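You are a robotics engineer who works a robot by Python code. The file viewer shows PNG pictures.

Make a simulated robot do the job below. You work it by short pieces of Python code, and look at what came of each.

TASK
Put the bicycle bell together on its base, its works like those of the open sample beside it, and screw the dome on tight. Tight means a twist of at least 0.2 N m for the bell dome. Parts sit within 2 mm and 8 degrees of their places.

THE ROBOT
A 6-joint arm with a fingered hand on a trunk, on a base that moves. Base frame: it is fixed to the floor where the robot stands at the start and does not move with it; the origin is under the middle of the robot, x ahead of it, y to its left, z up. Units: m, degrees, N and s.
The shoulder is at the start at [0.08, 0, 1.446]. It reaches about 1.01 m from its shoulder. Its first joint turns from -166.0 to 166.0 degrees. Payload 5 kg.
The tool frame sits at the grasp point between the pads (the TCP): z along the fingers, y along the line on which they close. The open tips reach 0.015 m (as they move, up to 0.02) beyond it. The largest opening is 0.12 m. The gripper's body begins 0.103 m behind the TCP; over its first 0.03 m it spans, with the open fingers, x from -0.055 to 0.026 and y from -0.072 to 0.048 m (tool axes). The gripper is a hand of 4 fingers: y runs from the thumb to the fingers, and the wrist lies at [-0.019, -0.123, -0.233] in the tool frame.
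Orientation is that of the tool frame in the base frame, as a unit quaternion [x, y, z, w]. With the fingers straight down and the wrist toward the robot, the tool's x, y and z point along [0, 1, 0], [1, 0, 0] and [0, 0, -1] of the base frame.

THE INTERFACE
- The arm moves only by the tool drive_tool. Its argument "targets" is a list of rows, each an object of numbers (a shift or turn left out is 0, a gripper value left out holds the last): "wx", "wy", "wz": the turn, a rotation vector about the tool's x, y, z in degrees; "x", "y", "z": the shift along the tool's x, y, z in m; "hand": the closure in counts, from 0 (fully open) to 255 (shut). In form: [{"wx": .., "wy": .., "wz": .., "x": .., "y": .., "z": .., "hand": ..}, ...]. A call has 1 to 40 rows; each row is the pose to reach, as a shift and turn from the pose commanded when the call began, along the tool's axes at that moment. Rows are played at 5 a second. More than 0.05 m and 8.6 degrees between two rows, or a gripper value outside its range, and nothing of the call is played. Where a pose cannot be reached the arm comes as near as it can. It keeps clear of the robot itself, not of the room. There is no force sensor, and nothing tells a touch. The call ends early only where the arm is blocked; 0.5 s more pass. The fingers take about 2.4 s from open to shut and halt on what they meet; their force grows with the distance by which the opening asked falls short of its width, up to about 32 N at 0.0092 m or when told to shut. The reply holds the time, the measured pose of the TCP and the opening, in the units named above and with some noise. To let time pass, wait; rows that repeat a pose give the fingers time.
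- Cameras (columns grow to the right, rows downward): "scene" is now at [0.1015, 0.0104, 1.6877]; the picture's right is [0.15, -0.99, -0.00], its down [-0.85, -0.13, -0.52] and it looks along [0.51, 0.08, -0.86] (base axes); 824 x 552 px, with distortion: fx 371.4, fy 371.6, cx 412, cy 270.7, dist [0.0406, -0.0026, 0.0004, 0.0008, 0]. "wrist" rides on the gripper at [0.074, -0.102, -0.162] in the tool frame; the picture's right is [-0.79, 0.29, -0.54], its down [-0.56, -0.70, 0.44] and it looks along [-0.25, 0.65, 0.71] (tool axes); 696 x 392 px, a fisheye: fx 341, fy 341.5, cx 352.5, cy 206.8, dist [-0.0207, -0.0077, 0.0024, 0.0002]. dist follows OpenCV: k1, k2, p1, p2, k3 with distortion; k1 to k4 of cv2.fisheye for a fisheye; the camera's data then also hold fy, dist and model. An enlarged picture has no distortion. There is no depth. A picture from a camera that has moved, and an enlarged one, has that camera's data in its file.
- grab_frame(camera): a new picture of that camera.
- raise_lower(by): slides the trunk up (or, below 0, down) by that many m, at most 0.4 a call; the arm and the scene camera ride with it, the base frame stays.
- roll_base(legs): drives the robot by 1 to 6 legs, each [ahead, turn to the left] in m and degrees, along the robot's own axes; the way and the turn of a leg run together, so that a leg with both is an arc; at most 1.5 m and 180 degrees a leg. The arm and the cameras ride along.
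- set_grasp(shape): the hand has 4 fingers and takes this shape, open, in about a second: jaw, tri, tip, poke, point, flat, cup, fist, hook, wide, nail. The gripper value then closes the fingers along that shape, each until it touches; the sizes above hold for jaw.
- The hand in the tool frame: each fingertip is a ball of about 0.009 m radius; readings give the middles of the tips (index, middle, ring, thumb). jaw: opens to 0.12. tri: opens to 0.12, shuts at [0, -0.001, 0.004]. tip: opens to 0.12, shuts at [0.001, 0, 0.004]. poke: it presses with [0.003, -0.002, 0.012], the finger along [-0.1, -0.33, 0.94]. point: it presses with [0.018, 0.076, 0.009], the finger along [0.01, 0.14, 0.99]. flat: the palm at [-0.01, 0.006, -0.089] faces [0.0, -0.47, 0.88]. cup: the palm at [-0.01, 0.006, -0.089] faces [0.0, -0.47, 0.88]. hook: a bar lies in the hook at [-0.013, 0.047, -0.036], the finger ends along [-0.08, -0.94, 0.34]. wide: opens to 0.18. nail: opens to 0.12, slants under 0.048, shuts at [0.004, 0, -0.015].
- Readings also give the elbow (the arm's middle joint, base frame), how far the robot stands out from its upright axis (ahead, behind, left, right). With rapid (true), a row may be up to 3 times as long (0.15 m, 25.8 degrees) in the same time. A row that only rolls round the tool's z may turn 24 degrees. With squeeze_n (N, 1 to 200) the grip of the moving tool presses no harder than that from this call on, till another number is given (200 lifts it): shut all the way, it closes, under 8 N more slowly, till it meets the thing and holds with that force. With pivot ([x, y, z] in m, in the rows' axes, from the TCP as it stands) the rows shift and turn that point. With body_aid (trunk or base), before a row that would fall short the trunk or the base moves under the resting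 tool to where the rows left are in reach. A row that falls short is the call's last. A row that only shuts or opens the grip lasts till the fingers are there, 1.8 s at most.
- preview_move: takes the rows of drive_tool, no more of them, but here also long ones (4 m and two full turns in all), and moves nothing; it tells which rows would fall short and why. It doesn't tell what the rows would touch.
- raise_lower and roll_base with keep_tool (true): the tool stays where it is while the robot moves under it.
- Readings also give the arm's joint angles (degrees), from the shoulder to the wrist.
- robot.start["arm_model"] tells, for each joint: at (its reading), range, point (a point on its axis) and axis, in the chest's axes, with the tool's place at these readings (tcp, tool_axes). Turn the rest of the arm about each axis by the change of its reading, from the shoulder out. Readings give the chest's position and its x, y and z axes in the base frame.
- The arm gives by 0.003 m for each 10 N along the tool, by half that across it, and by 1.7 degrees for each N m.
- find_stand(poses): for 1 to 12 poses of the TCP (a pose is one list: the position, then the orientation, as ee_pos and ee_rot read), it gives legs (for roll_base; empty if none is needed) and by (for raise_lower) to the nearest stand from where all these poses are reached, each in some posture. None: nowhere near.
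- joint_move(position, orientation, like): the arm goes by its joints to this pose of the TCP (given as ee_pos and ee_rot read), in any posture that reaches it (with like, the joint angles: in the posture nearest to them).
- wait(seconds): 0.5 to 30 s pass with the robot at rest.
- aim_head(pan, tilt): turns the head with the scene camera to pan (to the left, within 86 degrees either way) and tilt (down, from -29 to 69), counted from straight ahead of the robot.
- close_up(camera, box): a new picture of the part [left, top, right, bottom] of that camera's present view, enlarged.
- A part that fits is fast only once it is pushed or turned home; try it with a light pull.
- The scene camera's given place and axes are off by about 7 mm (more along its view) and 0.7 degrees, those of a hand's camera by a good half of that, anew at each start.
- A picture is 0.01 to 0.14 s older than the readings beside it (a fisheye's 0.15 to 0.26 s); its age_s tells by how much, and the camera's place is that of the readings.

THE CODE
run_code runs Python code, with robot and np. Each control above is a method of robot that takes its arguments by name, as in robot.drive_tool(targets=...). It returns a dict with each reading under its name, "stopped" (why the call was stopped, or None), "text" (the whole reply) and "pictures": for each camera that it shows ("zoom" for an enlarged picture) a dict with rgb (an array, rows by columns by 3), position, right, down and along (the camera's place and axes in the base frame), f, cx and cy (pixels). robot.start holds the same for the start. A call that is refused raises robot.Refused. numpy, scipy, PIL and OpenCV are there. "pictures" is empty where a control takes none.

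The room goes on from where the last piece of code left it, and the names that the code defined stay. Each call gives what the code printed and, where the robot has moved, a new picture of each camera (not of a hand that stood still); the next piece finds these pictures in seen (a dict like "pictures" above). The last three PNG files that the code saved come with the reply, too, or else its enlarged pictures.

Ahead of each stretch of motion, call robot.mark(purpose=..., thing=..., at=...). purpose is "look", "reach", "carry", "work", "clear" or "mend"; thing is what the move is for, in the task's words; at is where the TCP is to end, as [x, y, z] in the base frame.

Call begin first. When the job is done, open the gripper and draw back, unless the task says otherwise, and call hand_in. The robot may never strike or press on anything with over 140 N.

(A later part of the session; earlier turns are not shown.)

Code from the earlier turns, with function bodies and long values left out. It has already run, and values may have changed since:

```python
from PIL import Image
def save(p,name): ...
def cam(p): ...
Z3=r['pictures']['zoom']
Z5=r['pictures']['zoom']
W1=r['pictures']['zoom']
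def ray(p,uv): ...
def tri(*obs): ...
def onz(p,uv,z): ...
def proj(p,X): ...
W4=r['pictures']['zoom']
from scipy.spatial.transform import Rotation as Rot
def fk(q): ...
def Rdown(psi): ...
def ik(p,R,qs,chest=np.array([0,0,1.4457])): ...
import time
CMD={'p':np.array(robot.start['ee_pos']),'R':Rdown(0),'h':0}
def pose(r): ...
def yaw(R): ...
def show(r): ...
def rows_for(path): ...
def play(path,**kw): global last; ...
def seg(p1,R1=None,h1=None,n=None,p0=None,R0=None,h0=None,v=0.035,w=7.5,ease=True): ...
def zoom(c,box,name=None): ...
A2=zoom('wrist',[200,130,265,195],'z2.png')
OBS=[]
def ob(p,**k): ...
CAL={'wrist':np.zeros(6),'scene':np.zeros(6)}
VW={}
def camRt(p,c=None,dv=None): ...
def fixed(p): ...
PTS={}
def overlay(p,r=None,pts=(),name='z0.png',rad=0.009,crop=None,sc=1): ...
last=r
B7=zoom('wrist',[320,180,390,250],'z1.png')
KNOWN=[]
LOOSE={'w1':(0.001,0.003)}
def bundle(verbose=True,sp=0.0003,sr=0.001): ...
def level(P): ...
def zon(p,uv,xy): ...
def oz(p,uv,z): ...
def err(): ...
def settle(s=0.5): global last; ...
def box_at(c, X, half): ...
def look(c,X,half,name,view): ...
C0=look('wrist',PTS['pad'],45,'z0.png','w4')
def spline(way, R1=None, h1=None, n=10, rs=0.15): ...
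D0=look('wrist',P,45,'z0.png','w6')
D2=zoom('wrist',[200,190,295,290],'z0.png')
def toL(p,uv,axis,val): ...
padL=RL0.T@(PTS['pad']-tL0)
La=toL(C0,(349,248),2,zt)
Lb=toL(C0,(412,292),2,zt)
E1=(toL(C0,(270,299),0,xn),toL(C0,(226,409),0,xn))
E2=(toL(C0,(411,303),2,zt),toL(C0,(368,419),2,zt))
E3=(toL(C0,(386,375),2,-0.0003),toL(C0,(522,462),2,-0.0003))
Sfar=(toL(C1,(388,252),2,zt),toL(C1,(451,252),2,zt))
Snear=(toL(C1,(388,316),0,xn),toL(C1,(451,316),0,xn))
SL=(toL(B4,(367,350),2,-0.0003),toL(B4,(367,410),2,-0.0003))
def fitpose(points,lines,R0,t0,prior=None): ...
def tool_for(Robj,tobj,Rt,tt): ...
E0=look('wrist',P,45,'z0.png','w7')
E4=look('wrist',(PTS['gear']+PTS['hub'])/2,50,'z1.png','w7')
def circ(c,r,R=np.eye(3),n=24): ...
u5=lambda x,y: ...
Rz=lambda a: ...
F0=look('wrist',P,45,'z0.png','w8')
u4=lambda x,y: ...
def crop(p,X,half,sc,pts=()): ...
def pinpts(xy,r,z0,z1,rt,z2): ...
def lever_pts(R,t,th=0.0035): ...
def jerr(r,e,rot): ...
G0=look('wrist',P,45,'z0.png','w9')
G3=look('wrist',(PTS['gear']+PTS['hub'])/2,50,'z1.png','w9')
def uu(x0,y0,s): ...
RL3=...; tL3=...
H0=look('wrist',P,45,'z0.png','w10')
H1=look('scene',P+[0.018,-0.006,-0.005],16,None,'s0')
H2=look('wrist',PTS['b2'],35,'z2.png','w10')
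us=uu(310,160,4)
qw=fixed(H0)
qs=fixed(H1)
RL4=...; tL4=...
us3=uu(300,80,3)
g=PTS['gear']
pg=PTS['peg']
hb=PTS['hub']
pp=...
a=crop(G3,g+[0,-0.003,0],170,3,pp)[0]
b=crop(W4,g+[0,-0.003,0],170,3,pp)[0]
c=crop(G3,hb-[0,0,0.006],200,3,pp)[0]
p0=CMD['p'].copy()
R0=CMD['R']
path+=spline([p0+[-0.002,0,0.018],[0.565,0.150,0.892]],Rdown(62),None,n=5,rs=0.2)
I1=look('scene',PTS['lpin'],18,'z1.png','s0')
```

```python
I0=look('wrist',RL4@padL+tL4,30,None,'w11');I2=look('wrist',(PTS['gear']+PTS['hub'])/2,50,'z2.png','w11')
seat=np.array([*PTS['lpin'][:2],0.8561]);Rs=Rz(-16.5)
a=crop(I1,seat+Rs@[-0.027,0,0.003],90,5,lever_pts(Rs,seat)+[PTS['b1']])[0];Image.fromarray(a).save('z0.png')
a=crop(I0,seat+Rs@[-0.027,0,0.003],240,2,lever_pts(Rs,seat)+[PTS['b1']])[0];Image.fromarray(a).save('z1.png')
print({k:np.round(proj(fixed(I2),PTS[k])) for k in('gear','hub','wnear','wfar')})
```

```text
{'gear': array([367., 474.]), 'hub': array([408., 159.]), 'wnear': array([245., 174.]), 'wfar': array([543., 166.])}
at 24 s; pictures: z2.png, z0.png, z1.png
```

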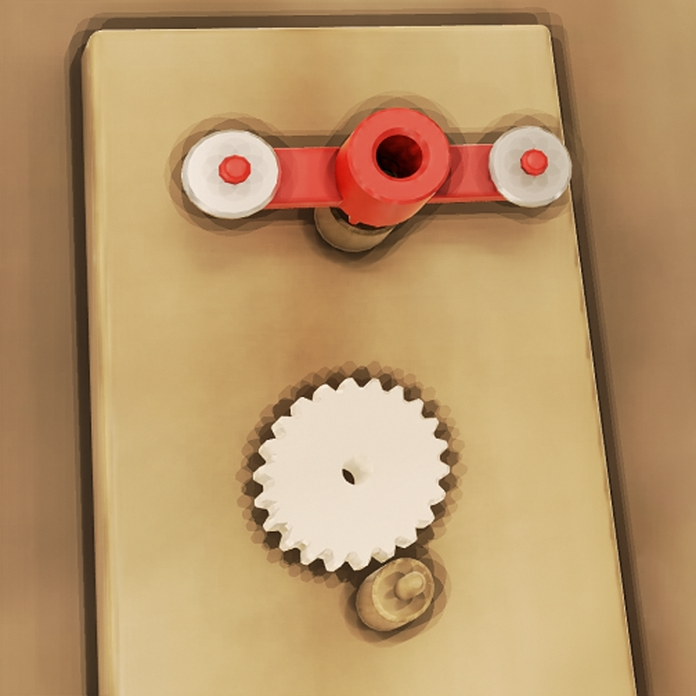

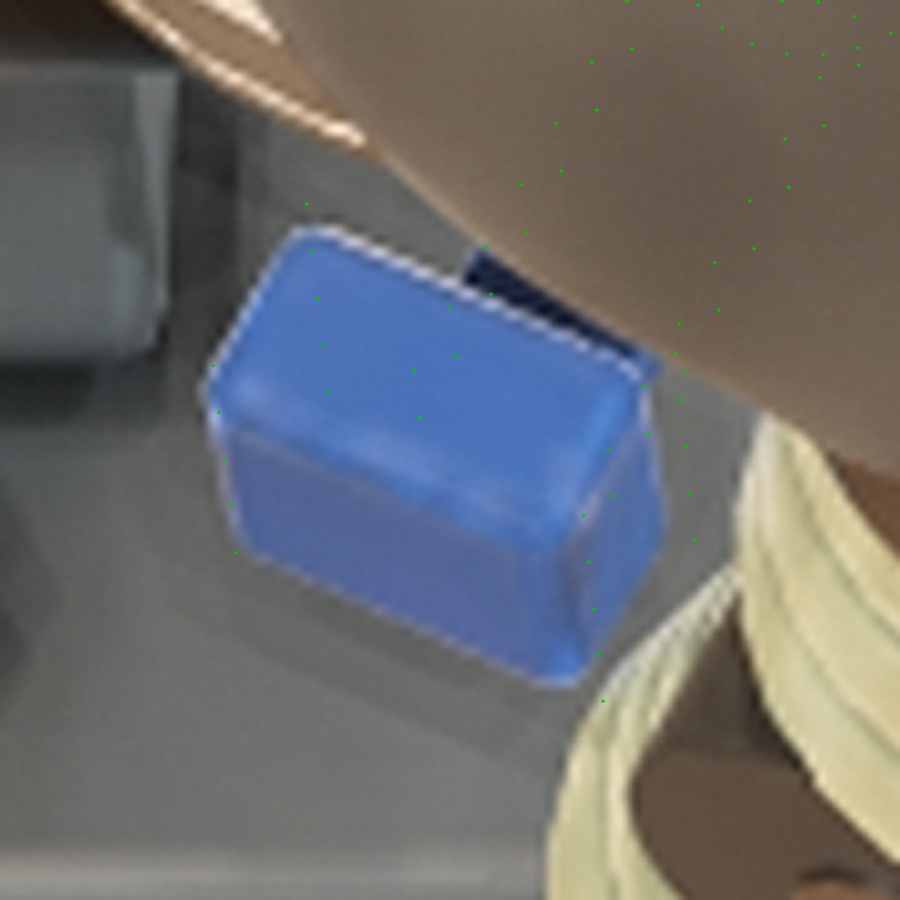

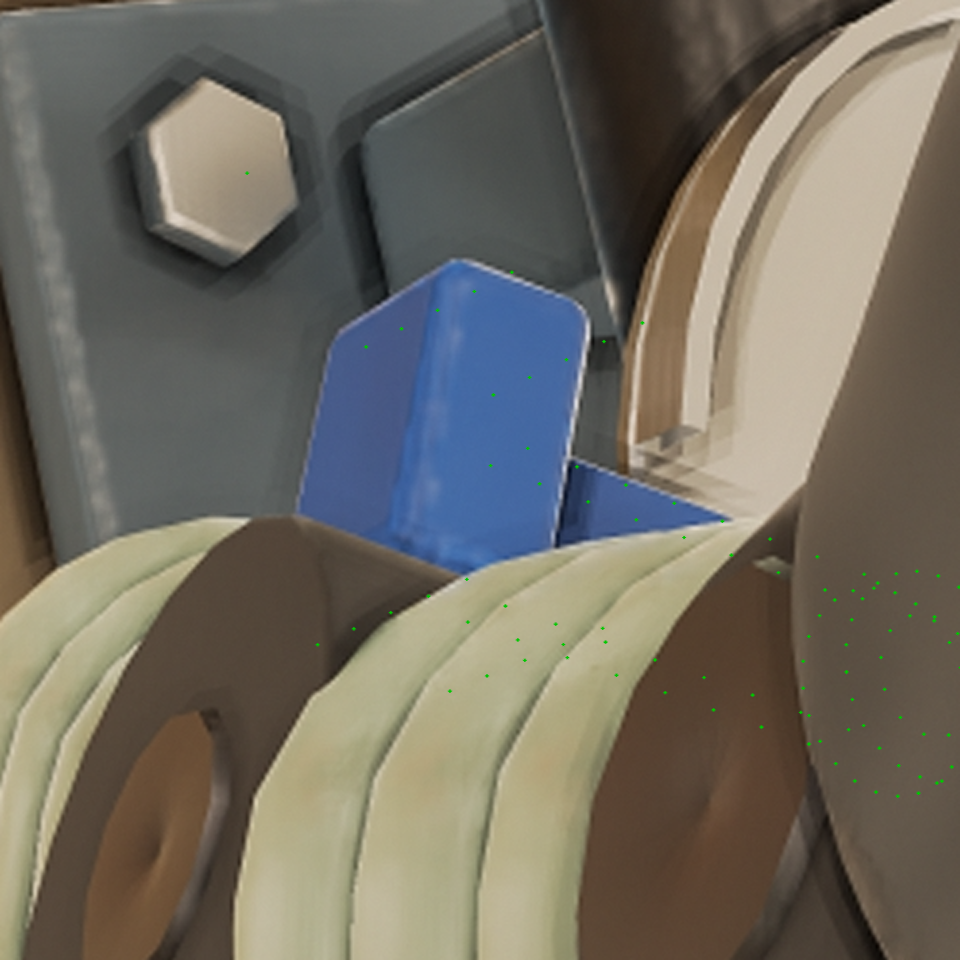

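```python
robot.mark(purpose='reach',thing='gear',at=[0.512,0.1445,0.825])
Rx=lambda a:Rot.from_euler('x',a,degrees=True).as_matrix()
Ry=lambda a:Rot.from_euler('y',a,degrees=True).as_matrix()
Rg=Rdown(24)@Rx(-3.5)
g=PTS['gear'];mid=np.array([0.0003,-0.0005,0.004])
pg_t=np.array([g[0],g[1],0.8205])-Rg@mid
e=np.array([0.0,0.0012,0])
r=play(spline([[0.535,0.147,0.892],pg_t-e+[0,0,0.05],pg_t-e+[0,0,0.017]],Rg,None,n=8,rs=0));settle()
P,R=pose(last)
J0=look('wrist',g,45,'z0.png','w12');J2=look('wrist',PTS['hub'],45,'z2.png','w12')
print({k:np.round(proj(fixed(J0),PTS[k])) for k in('gear','peg')},{k:np.round(proj(fixed(J2),PTS[k])) for k in('hub','wnear','wfar')})
```

```text
t 26.1 stop None pos [0.5124 0.1448 0.8415] yaw 24.08 err mm [ 0.   1.7 -0. ] rot err [ 0.27 -0.09  0.09] open 0.0303 chest [-0.0007, 0.0006, 1.4457]
  tips [[0.0007, 0.0251, 0.0051], [-0.0105, -0.0048, -0.0551], [-0.0335, -0.0077, -0.0653], [-0.0002, -0.025, 0.003]] q [-12.5, -8.0, 0.0, 109.3, 8.8, -61.6, -13.0]
t 26.6 stop None pos [0.5128 0.1447 0.8418] yaw 24.17 err mm [0.4 1.6 0.3] rot err [ 0.26 -0.09  0.18] open 0.0303 chest [-0.0006, 0.0007, 1.4457]
  tips [[0.0007, 0.0251, 0.0051], [-0.0105, -0.0048, -0.0551], [-0.0335, -0.0077, -0.0653], [-0.0002, -0.025, 0.003]] q [-12.5, -7.9, 0.0, 109.3, 8.9, -61.6, -13.1]
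{'gear': array([361., 326.]), 'peg': array([511., 392.])} {'hub': array([363., 340.]), 'wnear': array([208., 484.]), 'wfar': array([465., 249.])}
at 27 s; pictures: scene, wrist, z0.png, z2.png
```

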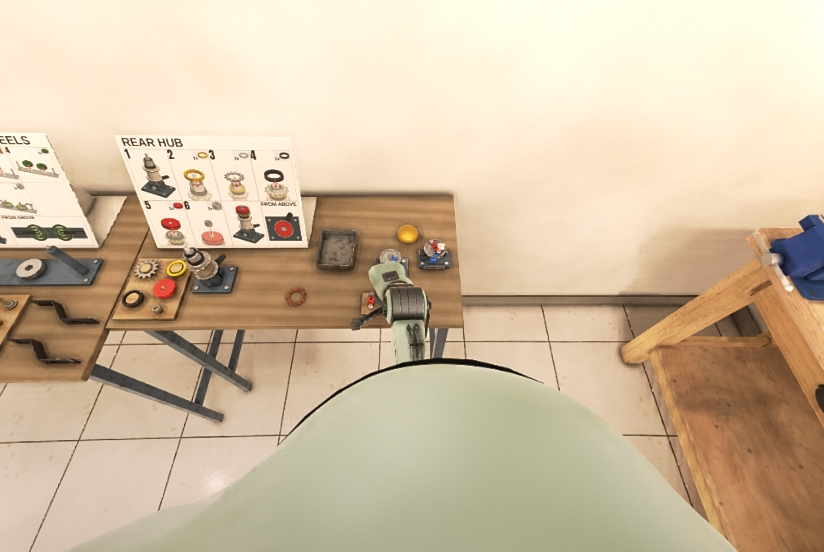

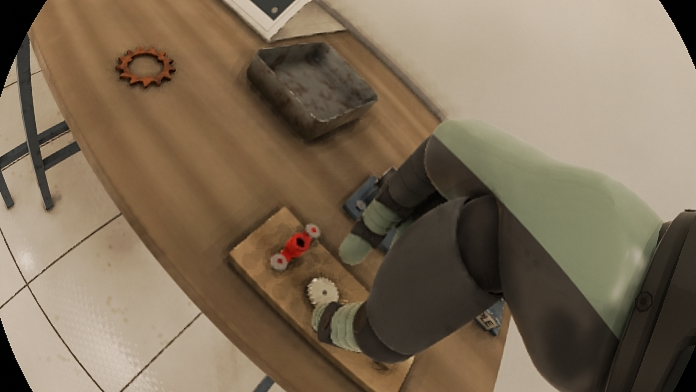

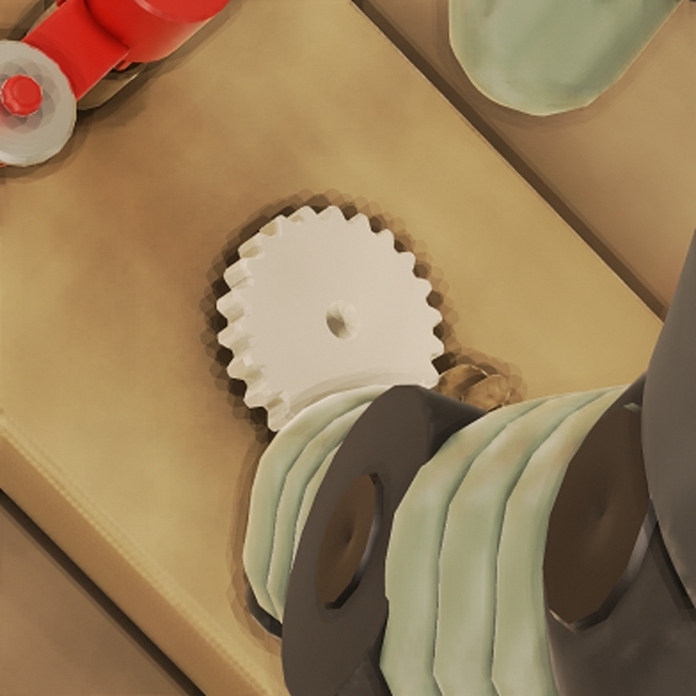

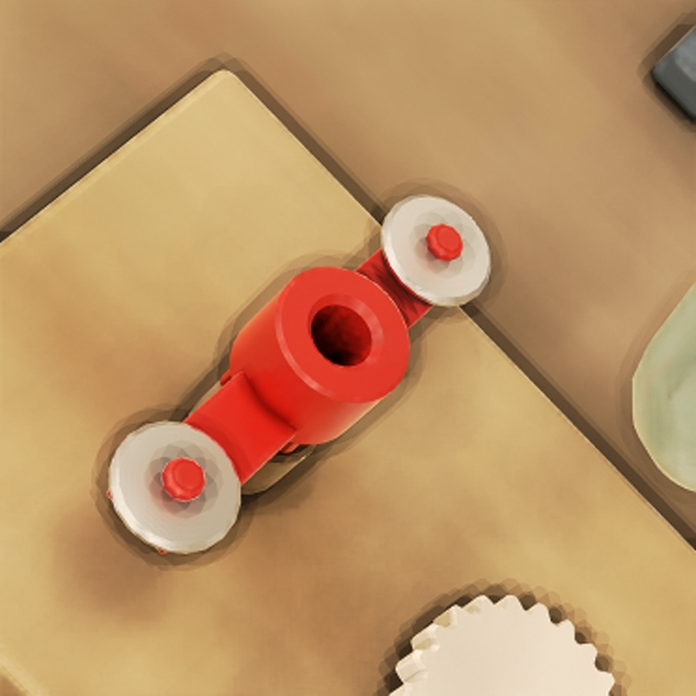

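```python
ob(J0,gear=(342,320),wnear=(21,95));ob(J2,hub=(343,333),wnear=(184,479),wfar=(445,241))
ob(I2,gear=(358,470),hub=(400,155),wnear=(235,168),wfar=(535,161));LOOSE['w11']=(0.001,0.003)
for k in('w3','w4','w6','w7','w8','w9','w10','w12'): LOOSE[k]=(0.0006,0.002)
LOOSE['w0']=(0.0006,0.002)
Ts=[]
for p in (C0,D0,E0,F0,G0,H0,J0):
    P_,R_=pose(p['r']);Rc,tc=camRt(p,np.zeros(6));Ts.append((R_.T@Rc,R_.T@(tc-P_)))
Rtc=Rot.from_matrix([t[0] for t in Ts]).mean().as_matrix();ttc=np.mean([t[1] for t in Ts],0);print(ttc,np.std([t[1] for t in Ts],0))
def hand_true(p):
    Rc,tc=camRt(p,dv=VW.get(p['view']));c=CAL['wrist']
    Rn=Rtc@Rot.from_rotvec(c[3:]).as_matrix();tn=ttc+Rtc@c[:3]
    Rh=Rc@Rn.T;return tc-Rh@tn,Rh
bundle()
for p in (C0,D0,E0,F0,G0,H0,J0):
    Ph,Rh=hand_true(p);P_,R_=pose(p['r']);print(p['view'],np.round((Ph-P_)*1000,1),np.round(np.degrees(Rot.from_matrix(Rh@R_.T).as_rotvec()),2))
Ph,Rh=hand_true(J0);print('gear in tool',Rh.T@(PTS['gear']-Ph))
J1=look('scene',PTS['post']-[0,0,0.02],16,'z1.png','s0')
```

```text
[ 0.074  -0.1019 -0.1618] [0.0011 0.001  0.0005]
cost 47.903609732657614 wrist [ 4.5519 -0.4798  2.1293] [ 0.3719 -0.2357 -0.1253] sd [0.6313 0.688  0.9155] 
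scene [-4.2129 -9.7303  2.3563] [-0.6765  0.1906  0.1401]
b1 [0.6037 0.1785 0.8084] sd [0.6 0.6 1.1]
b2 [0.6138 0.1113 0.8083] sd [0.6 0.5 1.1]
b3 [0.6513 0.1168 0.8083] sd [0.7 0.6 1.1]
gear [0.5125 0.145  0.8175] sd [0.5 0.4 1. ]
gpin [0.6337 0.134  0.8593] sd [0.7 0.6 1.1]
hub [0.5115 0.1794 0.8314] sd [0.5 0.5 1. ]
lhole [0.5319 0.0849 0.8196] sd [0.5 0.5 1.1]
lpin [0.6105 0.1411 0.8587] sd [0.7 0.6 1.1]
pad [0.5052 0.0807 0.8286] sd [0.5 0.4 1. ]
peg [0.5189 0.1318 0.8208] sd [0.5 0.5 1.1]
post [0.6273 0.1472 0.8776] sd [0.7 0.6 1.1]
sb2 [ 0.6612 -0.0028  0.8082] sd [0.8 0.7 1.2]
sb3 [0.6987 0.0021 0.8084] sd [0.8 0.7 1.2]
sgear [0.6817 0.0199 0.8592] sd [0.8 0.7 1.3]
slpin [0.6576 0.0272 0.8581] sd [0.7 0.6 1.3]
spad [0.6312 0.0347 0.8654] sd [0.7 0.6 1.2]
spost [0.6752 0.0338 0.8771] sd [0.8 0.7 1.3]
sw1 [0.6897 0.045  0.8652] sd [0.8 0.7 1.3]
sw2 [0.6616 0.0226 0.8652] sd [0.8 0.6 1.3]
wfar [0.5295 0.1815 0.8274] sd [0.5 0.5 1. ]
wnear [0.4938 0.1773 0.8275] sd [0.5 0.5 1. ]
s0 [0.02 0.01 0.  ] [-0.    0.01 -0.  ]
w0 [-0.11  0.08  0.06] [ 0.03 -0.05 -0.06]
w1 [ 0.82 -1.14  0.55] [-0.01 -0.03 -0.3 ]
w10 [ 0.58 -0.09  0.21] [-0.01 -0.09 -0.02]
w11 [ 0.48 -0.04 -0.11] [-0.01 -0.06  0.01]
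w12 [ 0.49 -0.28  0.12] [-0.03 -0.04 -0.06]
w3 [-0.42  0.32 -0.14] [-0.07 -0.    0.08]
w4 [-0.42 -0.16 -0.09] [-0.01  0.04  0.05]
w6 [ 0.77 -0.42 -0.65] [-0.08 -0.04 -0.  ]
w7 [-0.39  0.26  0.17] [0.08 0.04 0.05]
w8 [-0.56 -0.28 -0.11] [-0.04  0.08  0.01]
w9 [-0.15  0.45  0.26] [ 0.09 -0.    0.1 ]
worst [('lpin', 'w0', array([-0.07, -0.86])), ('pad', 'w0', array([-0.11,  0.67])), ('peg', 's0', array([-0.66,  0.  ])), ('known', 's0', array([ 0.65, -0.31])), ('spad', 's0', array([-0.01, -0.47])), ('b1', 'w0', array([0.38, 0.12]))]
[('known', 'w3', array([0.28, 0.05])), ('known', 's0', array([ 0.65, -0.31])), ('known', 's0', array([-0.16,  0.36]))]
w4 [-0.7  0.3  0.8] [ 0.05  0.05 -0.07]
w6 [-0.5 -0.  -1.3] [-0.16  0.01 -0.09]
w7 [-0.7 -0.8  0.3] [-0.06 -0.    0.15]
w8 [ 1.5  0.  -0.7] [-0.07  0.2  -0.03]
w9 [-0.2 -0.2  0.6] [ 0.19 -0.1   0.09]
w10 [0.  0.5 0.1] [ 0.06 -0.15 -0.07]
w12 [ 0.1 -0.2  0. ] [-0.03 -0.02  0.1 ]
gear in tool [ 0.0005 -0.0018  0.0243]
at 27 s; pictures: z1.png
```

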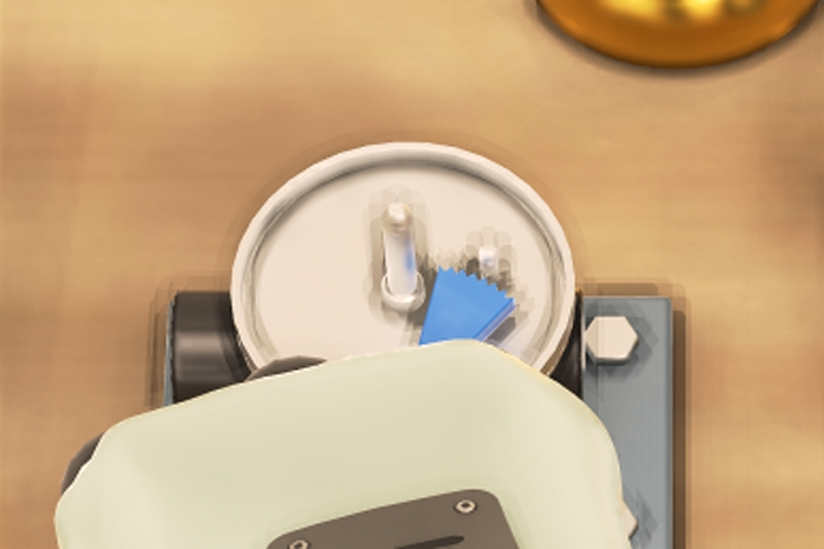

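```python
for p,t in zip((C0,D0,E0,F0,G0,H0,J0),Ts):
    print(p['view'],np.round((t[1]-ttc)*1000,2),np.round(np.degrees(Rot.from_matrix(t[0]@Rtc.T).as_rotvec()),2),p['r']['ee_rot'],p['position'])
for i in range(4):
    g_=robot.grab_frame(camera='wrist');p=g_['pictures']['wrist'];print(p['position'],p['along'],p['age_s'],list(g_.keys()))
print(seen['wrist']['position'],J0['position'],J2['position'])
```

```text
w4 [ 0.24  0.44 -0.89] [-0.05 -0.    0.11] [-0.077, 0.997, 0.0, -0.001] [ 0.4477 -0.0307  0.9916]
w6 [1.39 0.96 0.33] [0.08 0.05 0.09] [-0.002, 1.0, 0.0, -0.001] [0.4982 0.035  1.058 ]
w7 [-0.39 -1.12 -0.3 ] [ 0.11 -0.09 -0.1 ] [0.205, 0.978, 0.038, -0.027] [0.4837 0.0732 1.0326]
w8 [-2.15  1.49  0.07] [0.07 0.09 0.05] [0.196, 0.98, 0.037, -0.026] [0.4853 0.0733 1.0253]
w9 [-0.32 -1.32 -0.02] [-0.12 -0.05 -0.02] [0.2, 0.972, 0.045, -0.115] [0.5128 0.062  1.0404]
w10 [ 1.08 -0.    0.68] [-0.09 -0.02  0.02] [0.2, 0.972, 0.045, -0.114] [0.5112 0.0649 1.0333]
w12 [ 0.16 -0.45  0.12] [ 0.01  0.02 -0.16] [0.543, 0.839, 0.028, 0.016] [0.38   0.1658 0.9968]
[0.38   0.1658 0.9968] [ 0.7388  0.0603 -0.6712] 0.222 ['stopped', 'text', 'taken', 'pictures']
[0.38   0.1658 0.9968] [ 0.7388  0.0603 -0.6712] 0.222 ['stopped', 'text', 'taken', 'pictures']
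[0.38   0.1658 0.9968] [ 0.7388  0.0603 -0.6712] 0.222 ['stopped', 'text', 'taken', 'pictures']
[0.38   0.1658 0.9968] [ 0.7388  0.0603 -0.6712] 0.222 ['stopped', 'text', 'taken', 'pictures']
[0.38   0.1658 0.9968] [0.38   0.1658 0.9968] [0.38   0.1658 0.9968]
at 27 s; pictures: none, as the robot has not moved
```

```python
import copy
sav=(copy.deepcopy(CAL),copy.deepcopy(VW),copy.deepcopy(PTS),dict(LOOSE),list(OBS),list(KNOWN))
RD={'w0':robot.start,'w3':None,'w4':C0['r'],'w6':D0['r'],'w7':E0['r'],'w8':F0['r'],'w9':G0['r'],'w10':H0['r'],'w12':J0['r']}
RD['w3']={'ee_pos':[0.5029,0.0805,0.8741],'ee_rot':[-0.077,0.997,0.0,-0.001]}
KNOWN[:]=[]
for k in RD: LOOSE[k]=(0.00015,0.0006)
print('picture poses');bundle(False);print({k:(np.round(VW[k][:3]*1000,1),np.round(np.degrees(VW[k][3:]),2)) for k in RD})
cache={}
def alt(p):
    if p['view'] not in RD: return p
    if id(p) not in cache:
        P_,R_=pose(RD[p['view']]);q=dict(p);Rc=R_@Rtc;q.update(position=P_+R_@ttc,right=Rc[:,0],down=Rc[:,1],along=Rc[:,2]);cache[id(p)]=q
    return cache[id(p)]
OBS[:]=[(n,alt(p),uv) for n,p,uv in sav[4]]
print('reading poses');bundle(False);print({k:(np.round(VW[k][:3]*1000,1),np.round(np.degrees(VW[k][3:]),2)) for k in RD})
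CAL.update(sav[0]);VW.update(sav[1]);PTS.update(sav[2]);LOOSE.update(sav[3]);OBS[:]=sav[4];KNOWN[:]=sav[5]
```

```text
picture poses
cost 90.20689791769047 wrist [ 4.322  -1.0975  3.1611] [ 0.333  -0.3355 -0.1013] sd [0.6414 0.7466 0.8425] 
scene [-6.5779 -9.6075  2.484 ] [-0.6912  0.2722  0.1627]
worst [('lpin', 'w0', array([-0.07, -0.89])), ('pad', 'w0', array([-0.15,  0.69])), ('peg', 's0', array([-0.59,  0.01])), ('spad', 's0', array([-0.01, -0.52])), ('b2', 'w10', array([0.52, 0.06])), ('b1', 'w0', array([0.48, 0.05]))]
[]
{'w0': (array([-0.,  0.,  0.]), array([ 0.01, -0.01, -0.01])), 'w3': (array([-0.1,  0.1,  0. ]), array([0.02, 0.  , 0.03])), 'w4': (array([-0.1, -0. , -0. ]), array([-0.  ,  0.01,  0.01])), 'w6': (array([ 0.9, -0.2, -0.2]), array([-0.09, -0.07, -0.04])), 'w7': (array([-0.3,  0.3,  0.1]), array([0.07, 0.04, 0.03])), 'w8': (array([-0.3, -0.2, -0.1]), array([-0.04,  0.09, -0.  ])), 'w9': (array([-0. ,  0.4,  0.1]), array([ 0.1 , -0.  ,  0.02])), 'w10': (array([ 0.3, -0.1,  0.1]), array([-0.01, -0.08, -0.02])), 'w12': (array([ 0. , -0.1, -0. ]), array([-0.02,  0.  , -0.02]))}
reading poses
cost 74.53805134351563 wrist [ 4.7892 -1.2442  1.2451] [ 0.4083 -0.2058 -0.1764] sd [0.5831 0.675  0.7484] 
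scene [ -6.0848 -10.7057  -0.6573] [-0.6935  0.2729  0.0884]
worst [('lpin', 'w0', array([-0.03, -0.88])), ('peg', 's0', array([-0.73,  0.08])), ('pad', 'w0', array([0.03, 0.65])), ('spad', 's0', array([-0.01, -0.47])), ('b3', 'w3', array([0.28, 0.45])), ('b3', 'w6', array([-0.43, -0.14]))]
[]
{'w0': (array([0., 0., 0.]), array([ 0.02, -0.02, -0.03])), 'w3': (array([-0. ,  0.1,  0.1]), array([ 0.02, -0.02,  0.  ])), 'w4': (array([-0.1,  0.1,  0.1]), array([0.03, 0.01, 0.02])), 'w6': (array([ 0. , -0.1, -0.4]), array([-0.07,  0.03, -0.01])), 'w7': (array([-0.2, -0.4, -0.1]), array([-0.07,  0.03,  0.02])), 'w8': (array([ 0.3, -0.1,  0.1]), array([-0.02, -0.07, -0.03])), 'w9': (array([0. , 0.1, 0.1]), array([ 0.02, -0.01,  0.01])), 'w10': (array([0. , 0.2, 0. ]), array([ 0.04, -0.01,  0.01])), 'w12': (array([-0.1,  0. , -0.1]), array([0.01, 0.03, 0.  ]))}
at 27 s; pictures: none, as the robot has not moved
```

```python
def blend(p,r,w=0.65):
    if p.get('blended'): return p
    P_,R_=pose(r);Rc,tc=camRt(p,np.zeros(6));Rr=R_@Rtc;tr=P_+R_@ttc
    Rb=Rot.from_rotvec(w*Rot.from_matrix(Rr@Rc.T).as_rotvec()).as_matrix()@Rc
    p.update(position=tc+w*(tr-tc),right=Rb[:,0],down=Rb[:,1],along=Rb[:,2],blended=True);return p
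for p in [o[1] for o in OBS]+[k[1] for k in KNOWN]+[C0,D0,E0,F0,G0,H0,J0]:
    if p['view'] in RD: blend(p,RD[p['view']])
for k in RD: LOOSE[k]=(0.0004,0.0012)
_look=look
def look(c,X,half,name,view):
    p=_look(c,X,half,name,view)
    if c=='wrist': blend(p,last);LOOSE.setdefault(view,(0.0004,0.0012))
    return p
OBS[:]=[o for o in OBS if not((o[0] in('lpin','pad') and o[1]['view']=='w0') or (o[0]=='peg' and o[1]['view']=='s0'))]
ob(W1,lpin=(341.5,340))
bundle()
for p in (C0,D0,E0,F0,G0,H0,J0):
    Ph,Rh=hand_true(p);P_,R_=pose(p['r']);print(p['view'],np.round((Ph-P_)*1000,1),np.round(np.degrees(Rot.from_matrix(Rh@R_.T).as_rotvec()),2))
Ph,Rh=hand_true(J0);print('gear in tool',Rh.T@(PTS['gear']-Ph),'mid',Ph+Rh@mid)
```

```text
cost 38.39199091602791 wrist [ 4.4263 -1.1706  1.801 ] [ 0.3182 -0.1971 -0.156 ] sd [0.524  0.6172 0.8133] 
scene [ -2.9054 -10.4057  -0.1127] [-0.7018  0.1096  0.1597]
b1 [0.6039 0.1789 0.8083] sd [0.5 0.5 1. ]
b2 [0.614  0.1115 0.8083] sd [0.5 0.4 1. ]
b3 [0.6516 0.1171 0.8083] sd [0.5 0.5 1. ]
gear [0.5125 0.1453 0.8174] sd [0.4 0.4 0.9]
gpin [0.634  0.1342 0.8594] sd [0.6 0.5 1. ]
hub [0.5116 0.1798 0.8314] sd [0.4 0.4 0.9]
lhole [0.5319 0.0851 0.8196] sd [0.4 0.4 1. ]
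lpin [0.6106 0.1413 0.8592] sd [0.6 0.5 1. ]
pad [0.505  0.0808 0.8287] sd [0.4 0.4 0.9]
peg [0.519  0.1325 0.8199] sd [0.4 0.4 1. ]
post [0.6276 0.1475 0.8778] sd [0.6 0.5 1. ]
sb2 [ 0.6614 -0.0028  0.8082] sd [0.6 0.6 1. ]
sb3 [0.699  0.0022 0.8084] sd [0.7 0.6 1.1]
sgear [0.6818 0.0198 0.8596] sd [0.7 0.6 1.3]
slpin [0.6577 0.0272 0.8585] sd [0.6 0.6 1.2]
spad [0.6313 0.0347 0.8658] sd [0.6 0.5 1.2]
spost [0.6753 0.0337 0.8776] sd [0.7 0.6 1.2]
sw1 [0.6899 0.045  0.8656] sd [0.7 0.6 1.2]
sw2 [0.6617 0.0226 0.8656] sd [0.7 0.6 1.2]
wfar [0.5296 0.1819 0.8274] sd [0.4 0.4 0.8]
wnear [0.4939 0.1778 0.8274] sd [0.4 0.4 0.8]
s0 [0.02 0.01 0.01] [-0.    0.01 -0.  ]
w0 [0.07 0.13 0.07] [ 0.04 -0.02 -0.03]
w1 [ 0.61 -1.73  0.81] [ 0.03 -0.03 -0.3 ]
w10 [0.28 0.16 0.15] [ 0.02 -0.04  0.  ]
w11 [ 0.55 -0.02 -0.1 ] [-0.01 -0.07 -0.  ]
w12 [ 0.07 -0.13 -0.04] [-0.01  0.   -0.02]
w3 [-0.34  0.13  0.15] [ 0.   -0.01  0.01]
w4 [-0.34  0.08 -0.02] [0.01 0.03 0.03]
w6 [ 0.29 -0.2  -0.84] [-0.05  0.02 -0.03]
w7 [-0.33 -0.27  0.03] [-0.02  0.01  0.04]
w8 [ 0.16 -0.22 -0.01] [-0.03 -0.02 -0.02]
w9 [-0.    0.2   0.16] [ 0.03 -0.01  0.05]
worst [('known', 's0', array([ 0.68, -0.26])), ('spad', 's0', array([-0.01, -0.5 ])), ('gpin', 'w0', array([-0.16, -0.35])), ('pad', 's0', array([-0.1 ,  0.34])), ('known', 's0', array([-0.06,  0.34])), ('hub', 's0', array([ 0.27, -0.32]))]
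[('known', 'w3', array([0.23, 0.16])), ('known', 's0', array([ 0.68, -0.26])), ('known', 's0', array([-0.06,  0.34]))]
w4 [-0.5  0.3  0.3] [ 0.03  0.03 -0.01]
w6 [-0.2 -0.2 -1.1] [-0.07  0.04 -0.06]
w7 [-0.5 -0.7  0. ] [-0.07 -0.    0.08]
w8 [ 1.  -0.2 -0.1] [-0.04  0.02 -0.03]
w9 [-0.  -0.   0.3] [ 0.07 -0.05  0.05]
w10 [0.1 0.4 0.1] [ 0.05 -0.06 -0.01]
w12 [-0.1 -0.1 -0.1] [-0.01  0.01  0.04]
gear in tool [ 0.0006 -0.0014  0.0242] mid [0.5123 0.1448 0.8377]
at 27 s; pictures: none, as the robot has not moved
```

```python
r=play(seg(CMD['p']+[0.0002,0.0005,-0.0183],None,None,n=4));settle()
K0=look('wrist',PTS['gear'],45,'z0.png','w13')
print(proj(fixed(K0),PTS['gear']),proj(fixed(K0),PTS['wnear']))
```

```text
t 27.5 stop None pos [0.5126 0.1455 0.8259] yaw 24.17 err mm [0.  1.9 2.7] rot err [ 0.26 -0.09  0.18] open 0.0306 chest [-0.001, 0.0007, 1.4458]
  tips [[0.0007, 0.0251, 0.0051], [-0.0105, -0.0048, -0.0551], [-0.0335, -0.0077, -0.0653], [-0.0002, -0.025, 0.003]] q [-12.6, -8.0, 0.0, 106.6, 9.0, -58.9, -13.5]
t 28.0 stop None pos [0.5127 0.1455 0.8257] yaw 24.17 err mm [0.1 1.9 2.5] rot err [ 0.17 -0.03  0.18] open 0.0311 chest [0.0001, -0.0009, 1.4458]
  tips [[0.0007, 0.0251, 0.0051], [-0.0105, -0.0048, -0.0551], [-0.0335, -0.0077, -0.0653], [0.0009, -0.0264, 0.003]] q [-12.6, -7.9, 0.0, 106.5, 9.0, -59.0, -13.4]
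[361.1314 337.2178] [25.2419 88.0575]
at 28 s; pictures: scene, wrist, z0.png
```

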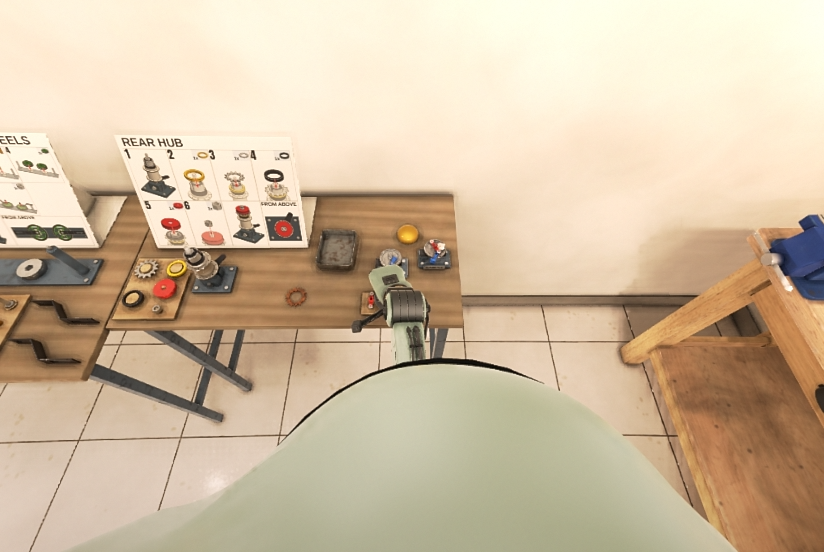

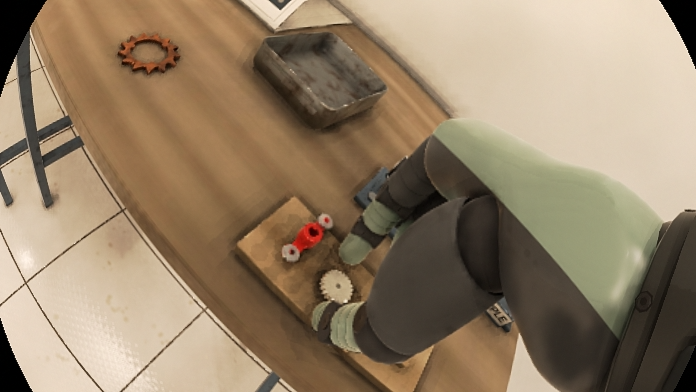

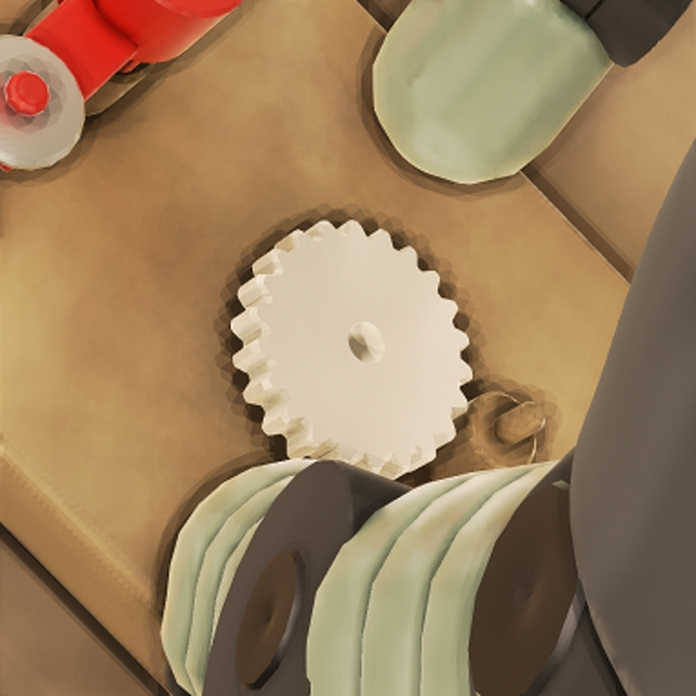

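```python
pn=CMD['p']+[0,0,0.0018]
r=play([(pn,CMD['R'],188),(pn,CMD['R'],255)],squeeze_n=6);settle()
K1=look('wrist',PTS['gear'],45,'z0.png','w14')
print(proj(fixed(K1),PTS['gear']),proj(fixed(K1),PTS['wnear']))
```

```text
t 29.7 stop None pos [0.5124 0.145  0.8258] yaw 24.17 err mm [-0.2  1.4  0.8] rot err [ 0.2  -0.19  0.18] open 0.0089 chest [0.0001, -0.0011, 1.4458]
  tips [[0.0035, 0.0089, 0.0037], [-0.0113, -0.0043, -0.06], [-0.0327, -0.0075, -0.0699], [0.0004, -0.0159, 0.0035]] q [-12.5, -8.0, 0.0, 106.7, 9.1, -59.0, -13.6]
t 30.2 stop None pos [0.5125 0.1453 0.8262] yaw 24.17 err mm [-0.1  1.7  1.2] rot err [ 0.3  -0.25  0.18] open 0.0063 chest [0.0001, -0.001, 1.4458]
  tips [[0.0028, 0.0081, 0.0048], [-0.0112, -0.0044, -0.0655], [-0.0328, -0.0066, -0.0741], [0.0004, -0.0159, 0.0035]] q [-12.5, -8.0, 0.0, 106.7, 9.1, -58.9, -13.6]
[354.0035 321.1626] [19.643  73.5774]
at 30 s; pictures: scene, wrist, z0.png
```

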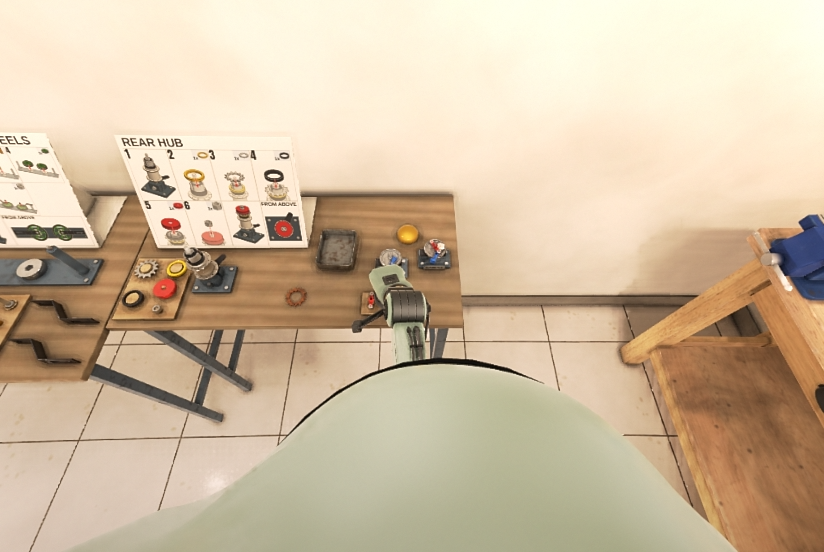

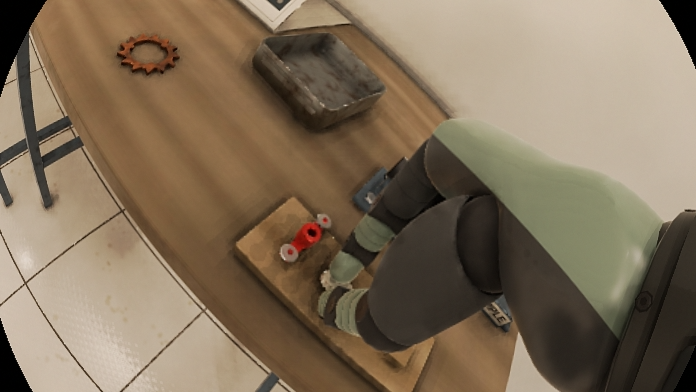

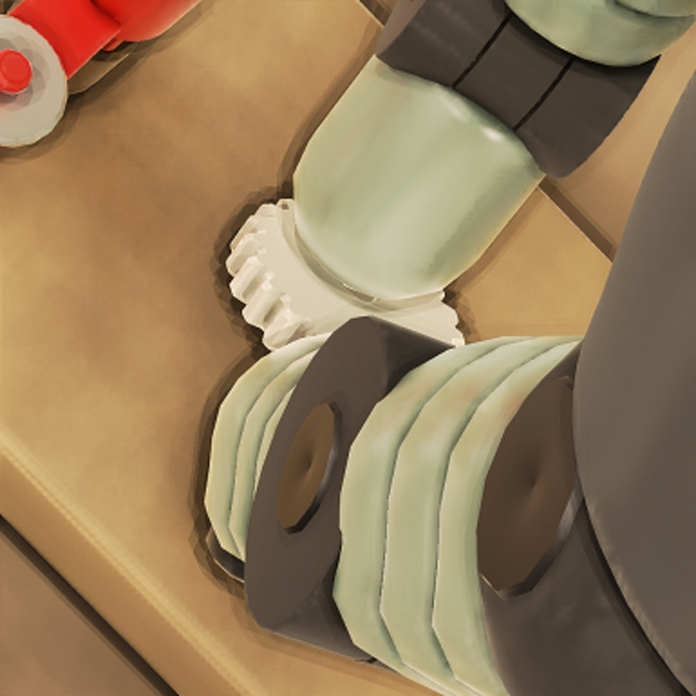

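```python
robot.mark(purpose='mend',thing='gear',at=[0.5125,0.145,0.862])
p0=CMD['p'].copy();R0=CMD['R']
path=[(p0,R0,188)]
CMD['h']=188
path+=seg(p0+[0,0,0.036],Rdown(24),None,n=4)
r=play(path)
r=robot.set_grasp(shape='nail');last=r;show(r);CMD['h']=0
r=play([(CMD['p'],CMD['R'],188)]);settle()
K2=look('wrist',PTS['gear']+[0,0,0.02],60,'z0.png','w15')
print(proj(fixed(K2),PTS['gear']),proj(fixed(K2),PTS['wnear']))
```

```text
t 33.0 stop None pos [0.5126 0.1454 0.8602] yaw 23.83 err mm [ 0.   1.8 -0.8] rot err [-0.03 -0.25 -0.17] open 0.0304 chest [-0.0004, -0.0013, 1.4456]
  tips [[0.0005, 0.0244, 0.0049], [-0.0119, -0.0051, -0.0562], [-0.0332, -0.0076, -0.0658], [0.0002, -0.0262, 0.0033]] q [-13.5, -5.5, 0.0, 111.6, 6.4, -69.6, -10.6]
t 33.9 stop None pos [0.5124 0.1453 0.8602] yaw 23.83 err mm [-0.2  1.7 -0.8] rot err [-0.22 -0.13 -0.17] open 0.119 chest [-0.0005, -0.0013, 1.4456]
  tips [[0.0019, 0.0683, 0.0031], [-0.0121, -0.0051, -0.0548], [-0.0332, -0.0076, -0.0658], [-0.0003, -0.0694, 0.003]] q [-13.5, -5.5, 0.0, 111.6, 6.4, -69.6, -10.6]
t 36.4 stop None pos [0.5124 0.1453 0.8601] yaw 23.83 err mm [-0.2  1.7 -0.9] rot err [-0.12 -0.19 -0.17] open 0.0313 chest [-0.0006, -0.0014, 1.4456]
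  tips [[0.0032, 0.025, -0.015], [-0.0121, -0.0051, -0.0548], [-0.0333, -0.0077, -0.0643], [0.0033, -0.0256, -0.0155]] q [-13.5, -5.5, 0.0, 111.6, 6.4, -69.6, -10.6]
t 36.9 stop None pos [0.5124 0.1453 0.8601] yaw 23.83 err mm [-0.2  1.7 -0.9] rot err [-0.12 -0.19 -0.17] open 0.0317 chest [-0.0006, -0.0014, 1.4456]
  tips [[0.0032, 0.025, -0.015], [-0.0121, -0.0051, -0.0548], [-0.0333, -0.0077, -0.0643], [0.0033, -0.0256, -0.0155]] q [-13.5, -5.5, 0.0, 111.6, 6.4, -69.6, -10.6]
[297.3159 362.7001] [ 66.8681 215.3442]
at 37 s; pictures: scene, wrist, z0.png
```

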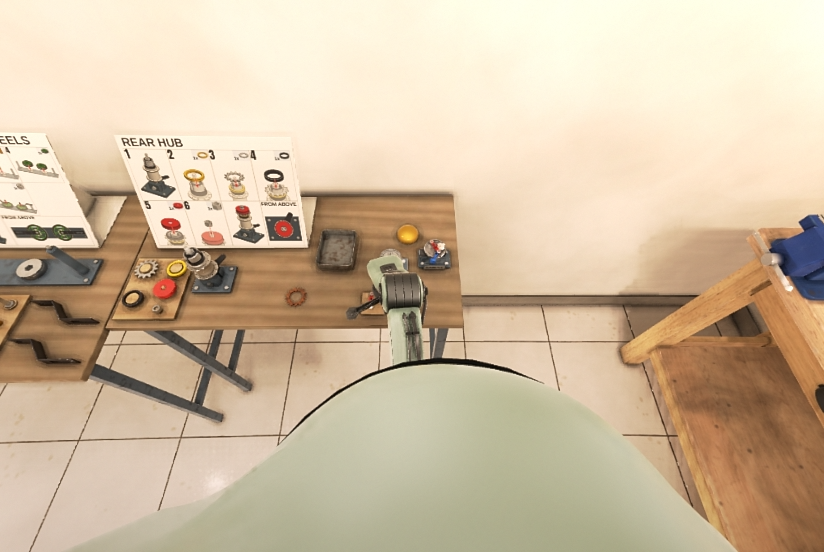

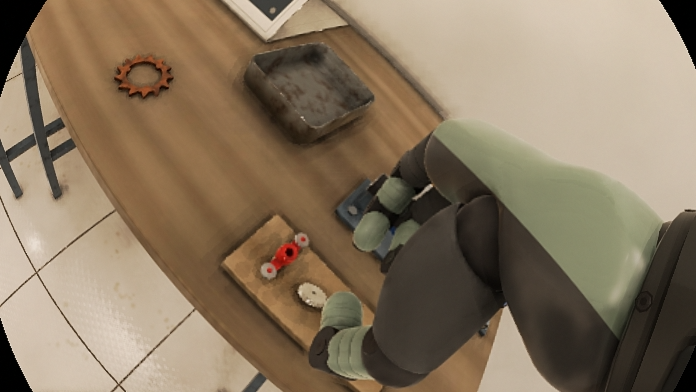

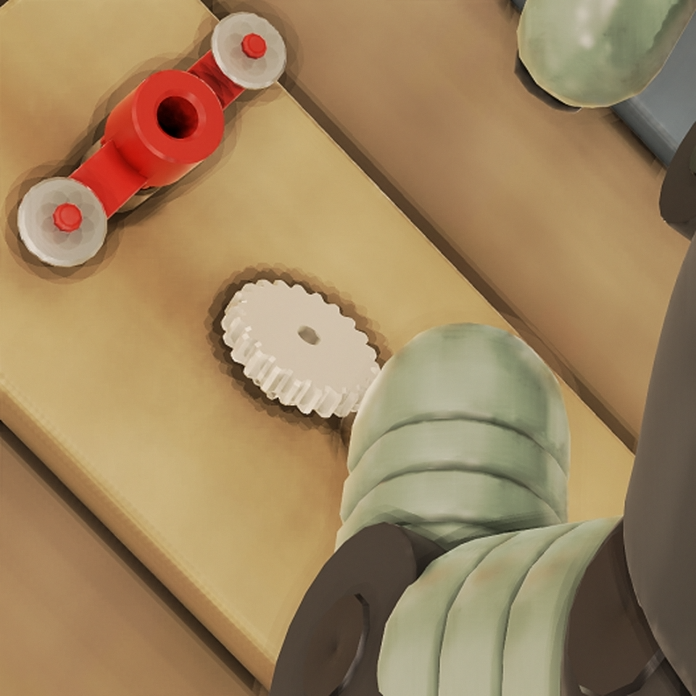

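```python
K3=zoom('wrist',[340,195,410,265],'z0.png');K3['view']='w15';blend(K3,last)
K4=zoom('wrist',[285,268,345,328],'z1.png');K4['view']='w15';blend(K4,last)
K5=zoom('wrist',[290,170,450,391],'z2.png');K5['view']='w15';blend(K5,last)
ob(K2,hub=(177,116),wnear=(68,216),wfar=(254,44));bundle(False)
Ph,Rh=hand_true(K2);T=np.array(last['fingertips'])
for p in(K3,K5): print(p['f'],[np.round(proj(fixed(p),Ph+Rh@t)) for t in T[[0,3]]])
```

```text
cost 38.94440460607278 wrist [ 4.4171 -1.1968  1.7793] [ 0.3167 -0.198  -0.1593] sd [0.5203 0.6042 0.7846] 
scene [ -2.9022 -10.373   -0.0813] [-0.7002  0.1095  0.156 ]
worst [('known', 's0', array([ 0.68, -0.27])), ('spad', 's0', array([-0.01, -0.5 ])), ('gpin', 'w0', array([-0.16, -0.35])), ('pad', 's0', array([-0.1 ,  0.34])), ('known', 's0', array([-0.06,  0.34])), ('lpin', 'w1', array([0.31, 0.03]))]
[('known', 'w3', array([0.24, 0.18])), ('known', 's0', array([ 0.68, -0.27])), ('known', 's0', array([-0.06,  0.34]))]
2596.4 [array([288., 401.]), array([ 88., 980.])]
944.7 [array([332., 190.]), array([259., 401.])]
at 37 s; pictures: z0.png, z1.png, z2.png
```

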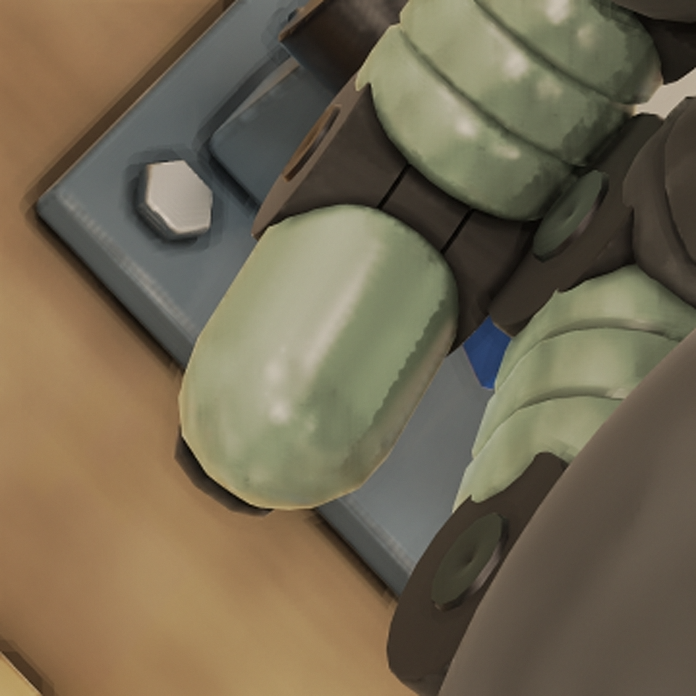

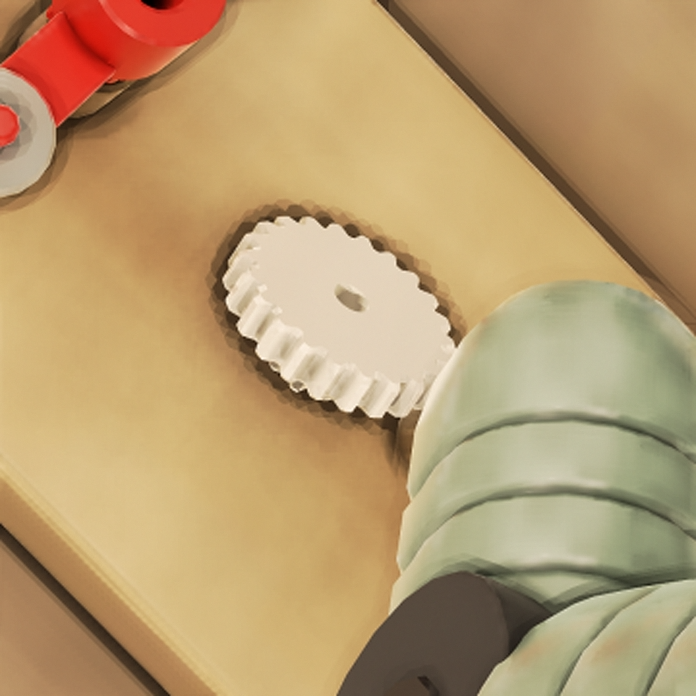

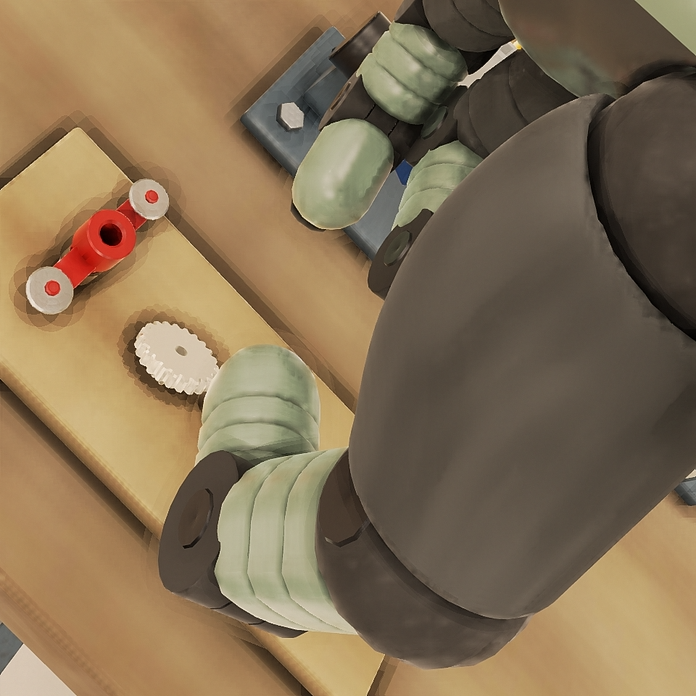

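```python
def tool_ray(p,uv):
    Ph,Rh=hand_true(p);o,d=ray(fixed(p),uv);return Rh.T@(o-Ph),Rh.T@d
def tool_x(p,uv,x):
    o,d=tool_ray(p,uv);return np.round((o+d*(x-o[0])/d[0])*1000,1)
print('ball',tool_x(K3,(290,401),0.0032))
for x in(0.002,0.0032,0.0045): print('nail',tool_x(K3,(207,484),x),'dip cap',tool_x(K3,(310,143),x+0.010))
print('thumb dip cap',tool_x(K5,(196,519),0.0145),'tip mode thumb dip',tool_x(K0,(268,617),0.011),'index dip tip mode',tool_x(B7,(370,392),0.0103))
# gear ellipse: tooth tips of top face
Image.fromarray(K4['rgb'][190:440,200:480]).resize((1120,1000),Image.BICUBIC).save('z0.png')
Image.fromarray(K3['rgb'][330:540,150:400]).resize((1000,840),Image.BICUBIC).save('z1.png')
```

```text
ball [  3.2  24.8 -15.4]
nail [ 2.  23.  -2.8] dip cap [ 12.   42.5 -22. ]
nail [ 3.2 20.9 -5.6] dip cap [ 13.2  39.6 -24.9]
nail [ 4.5 18.6 -8.6] dip cap [ 14.5  36.5 -28. ]
thumb dip cap [ 14.5 -54.9 -33.1] tip mode thumb dip [ 11.  -37.4 -19.7] index dip tip mode [10.3 36.9 -8.6]
at 37 s; pictures: z0.png, z1.png
```

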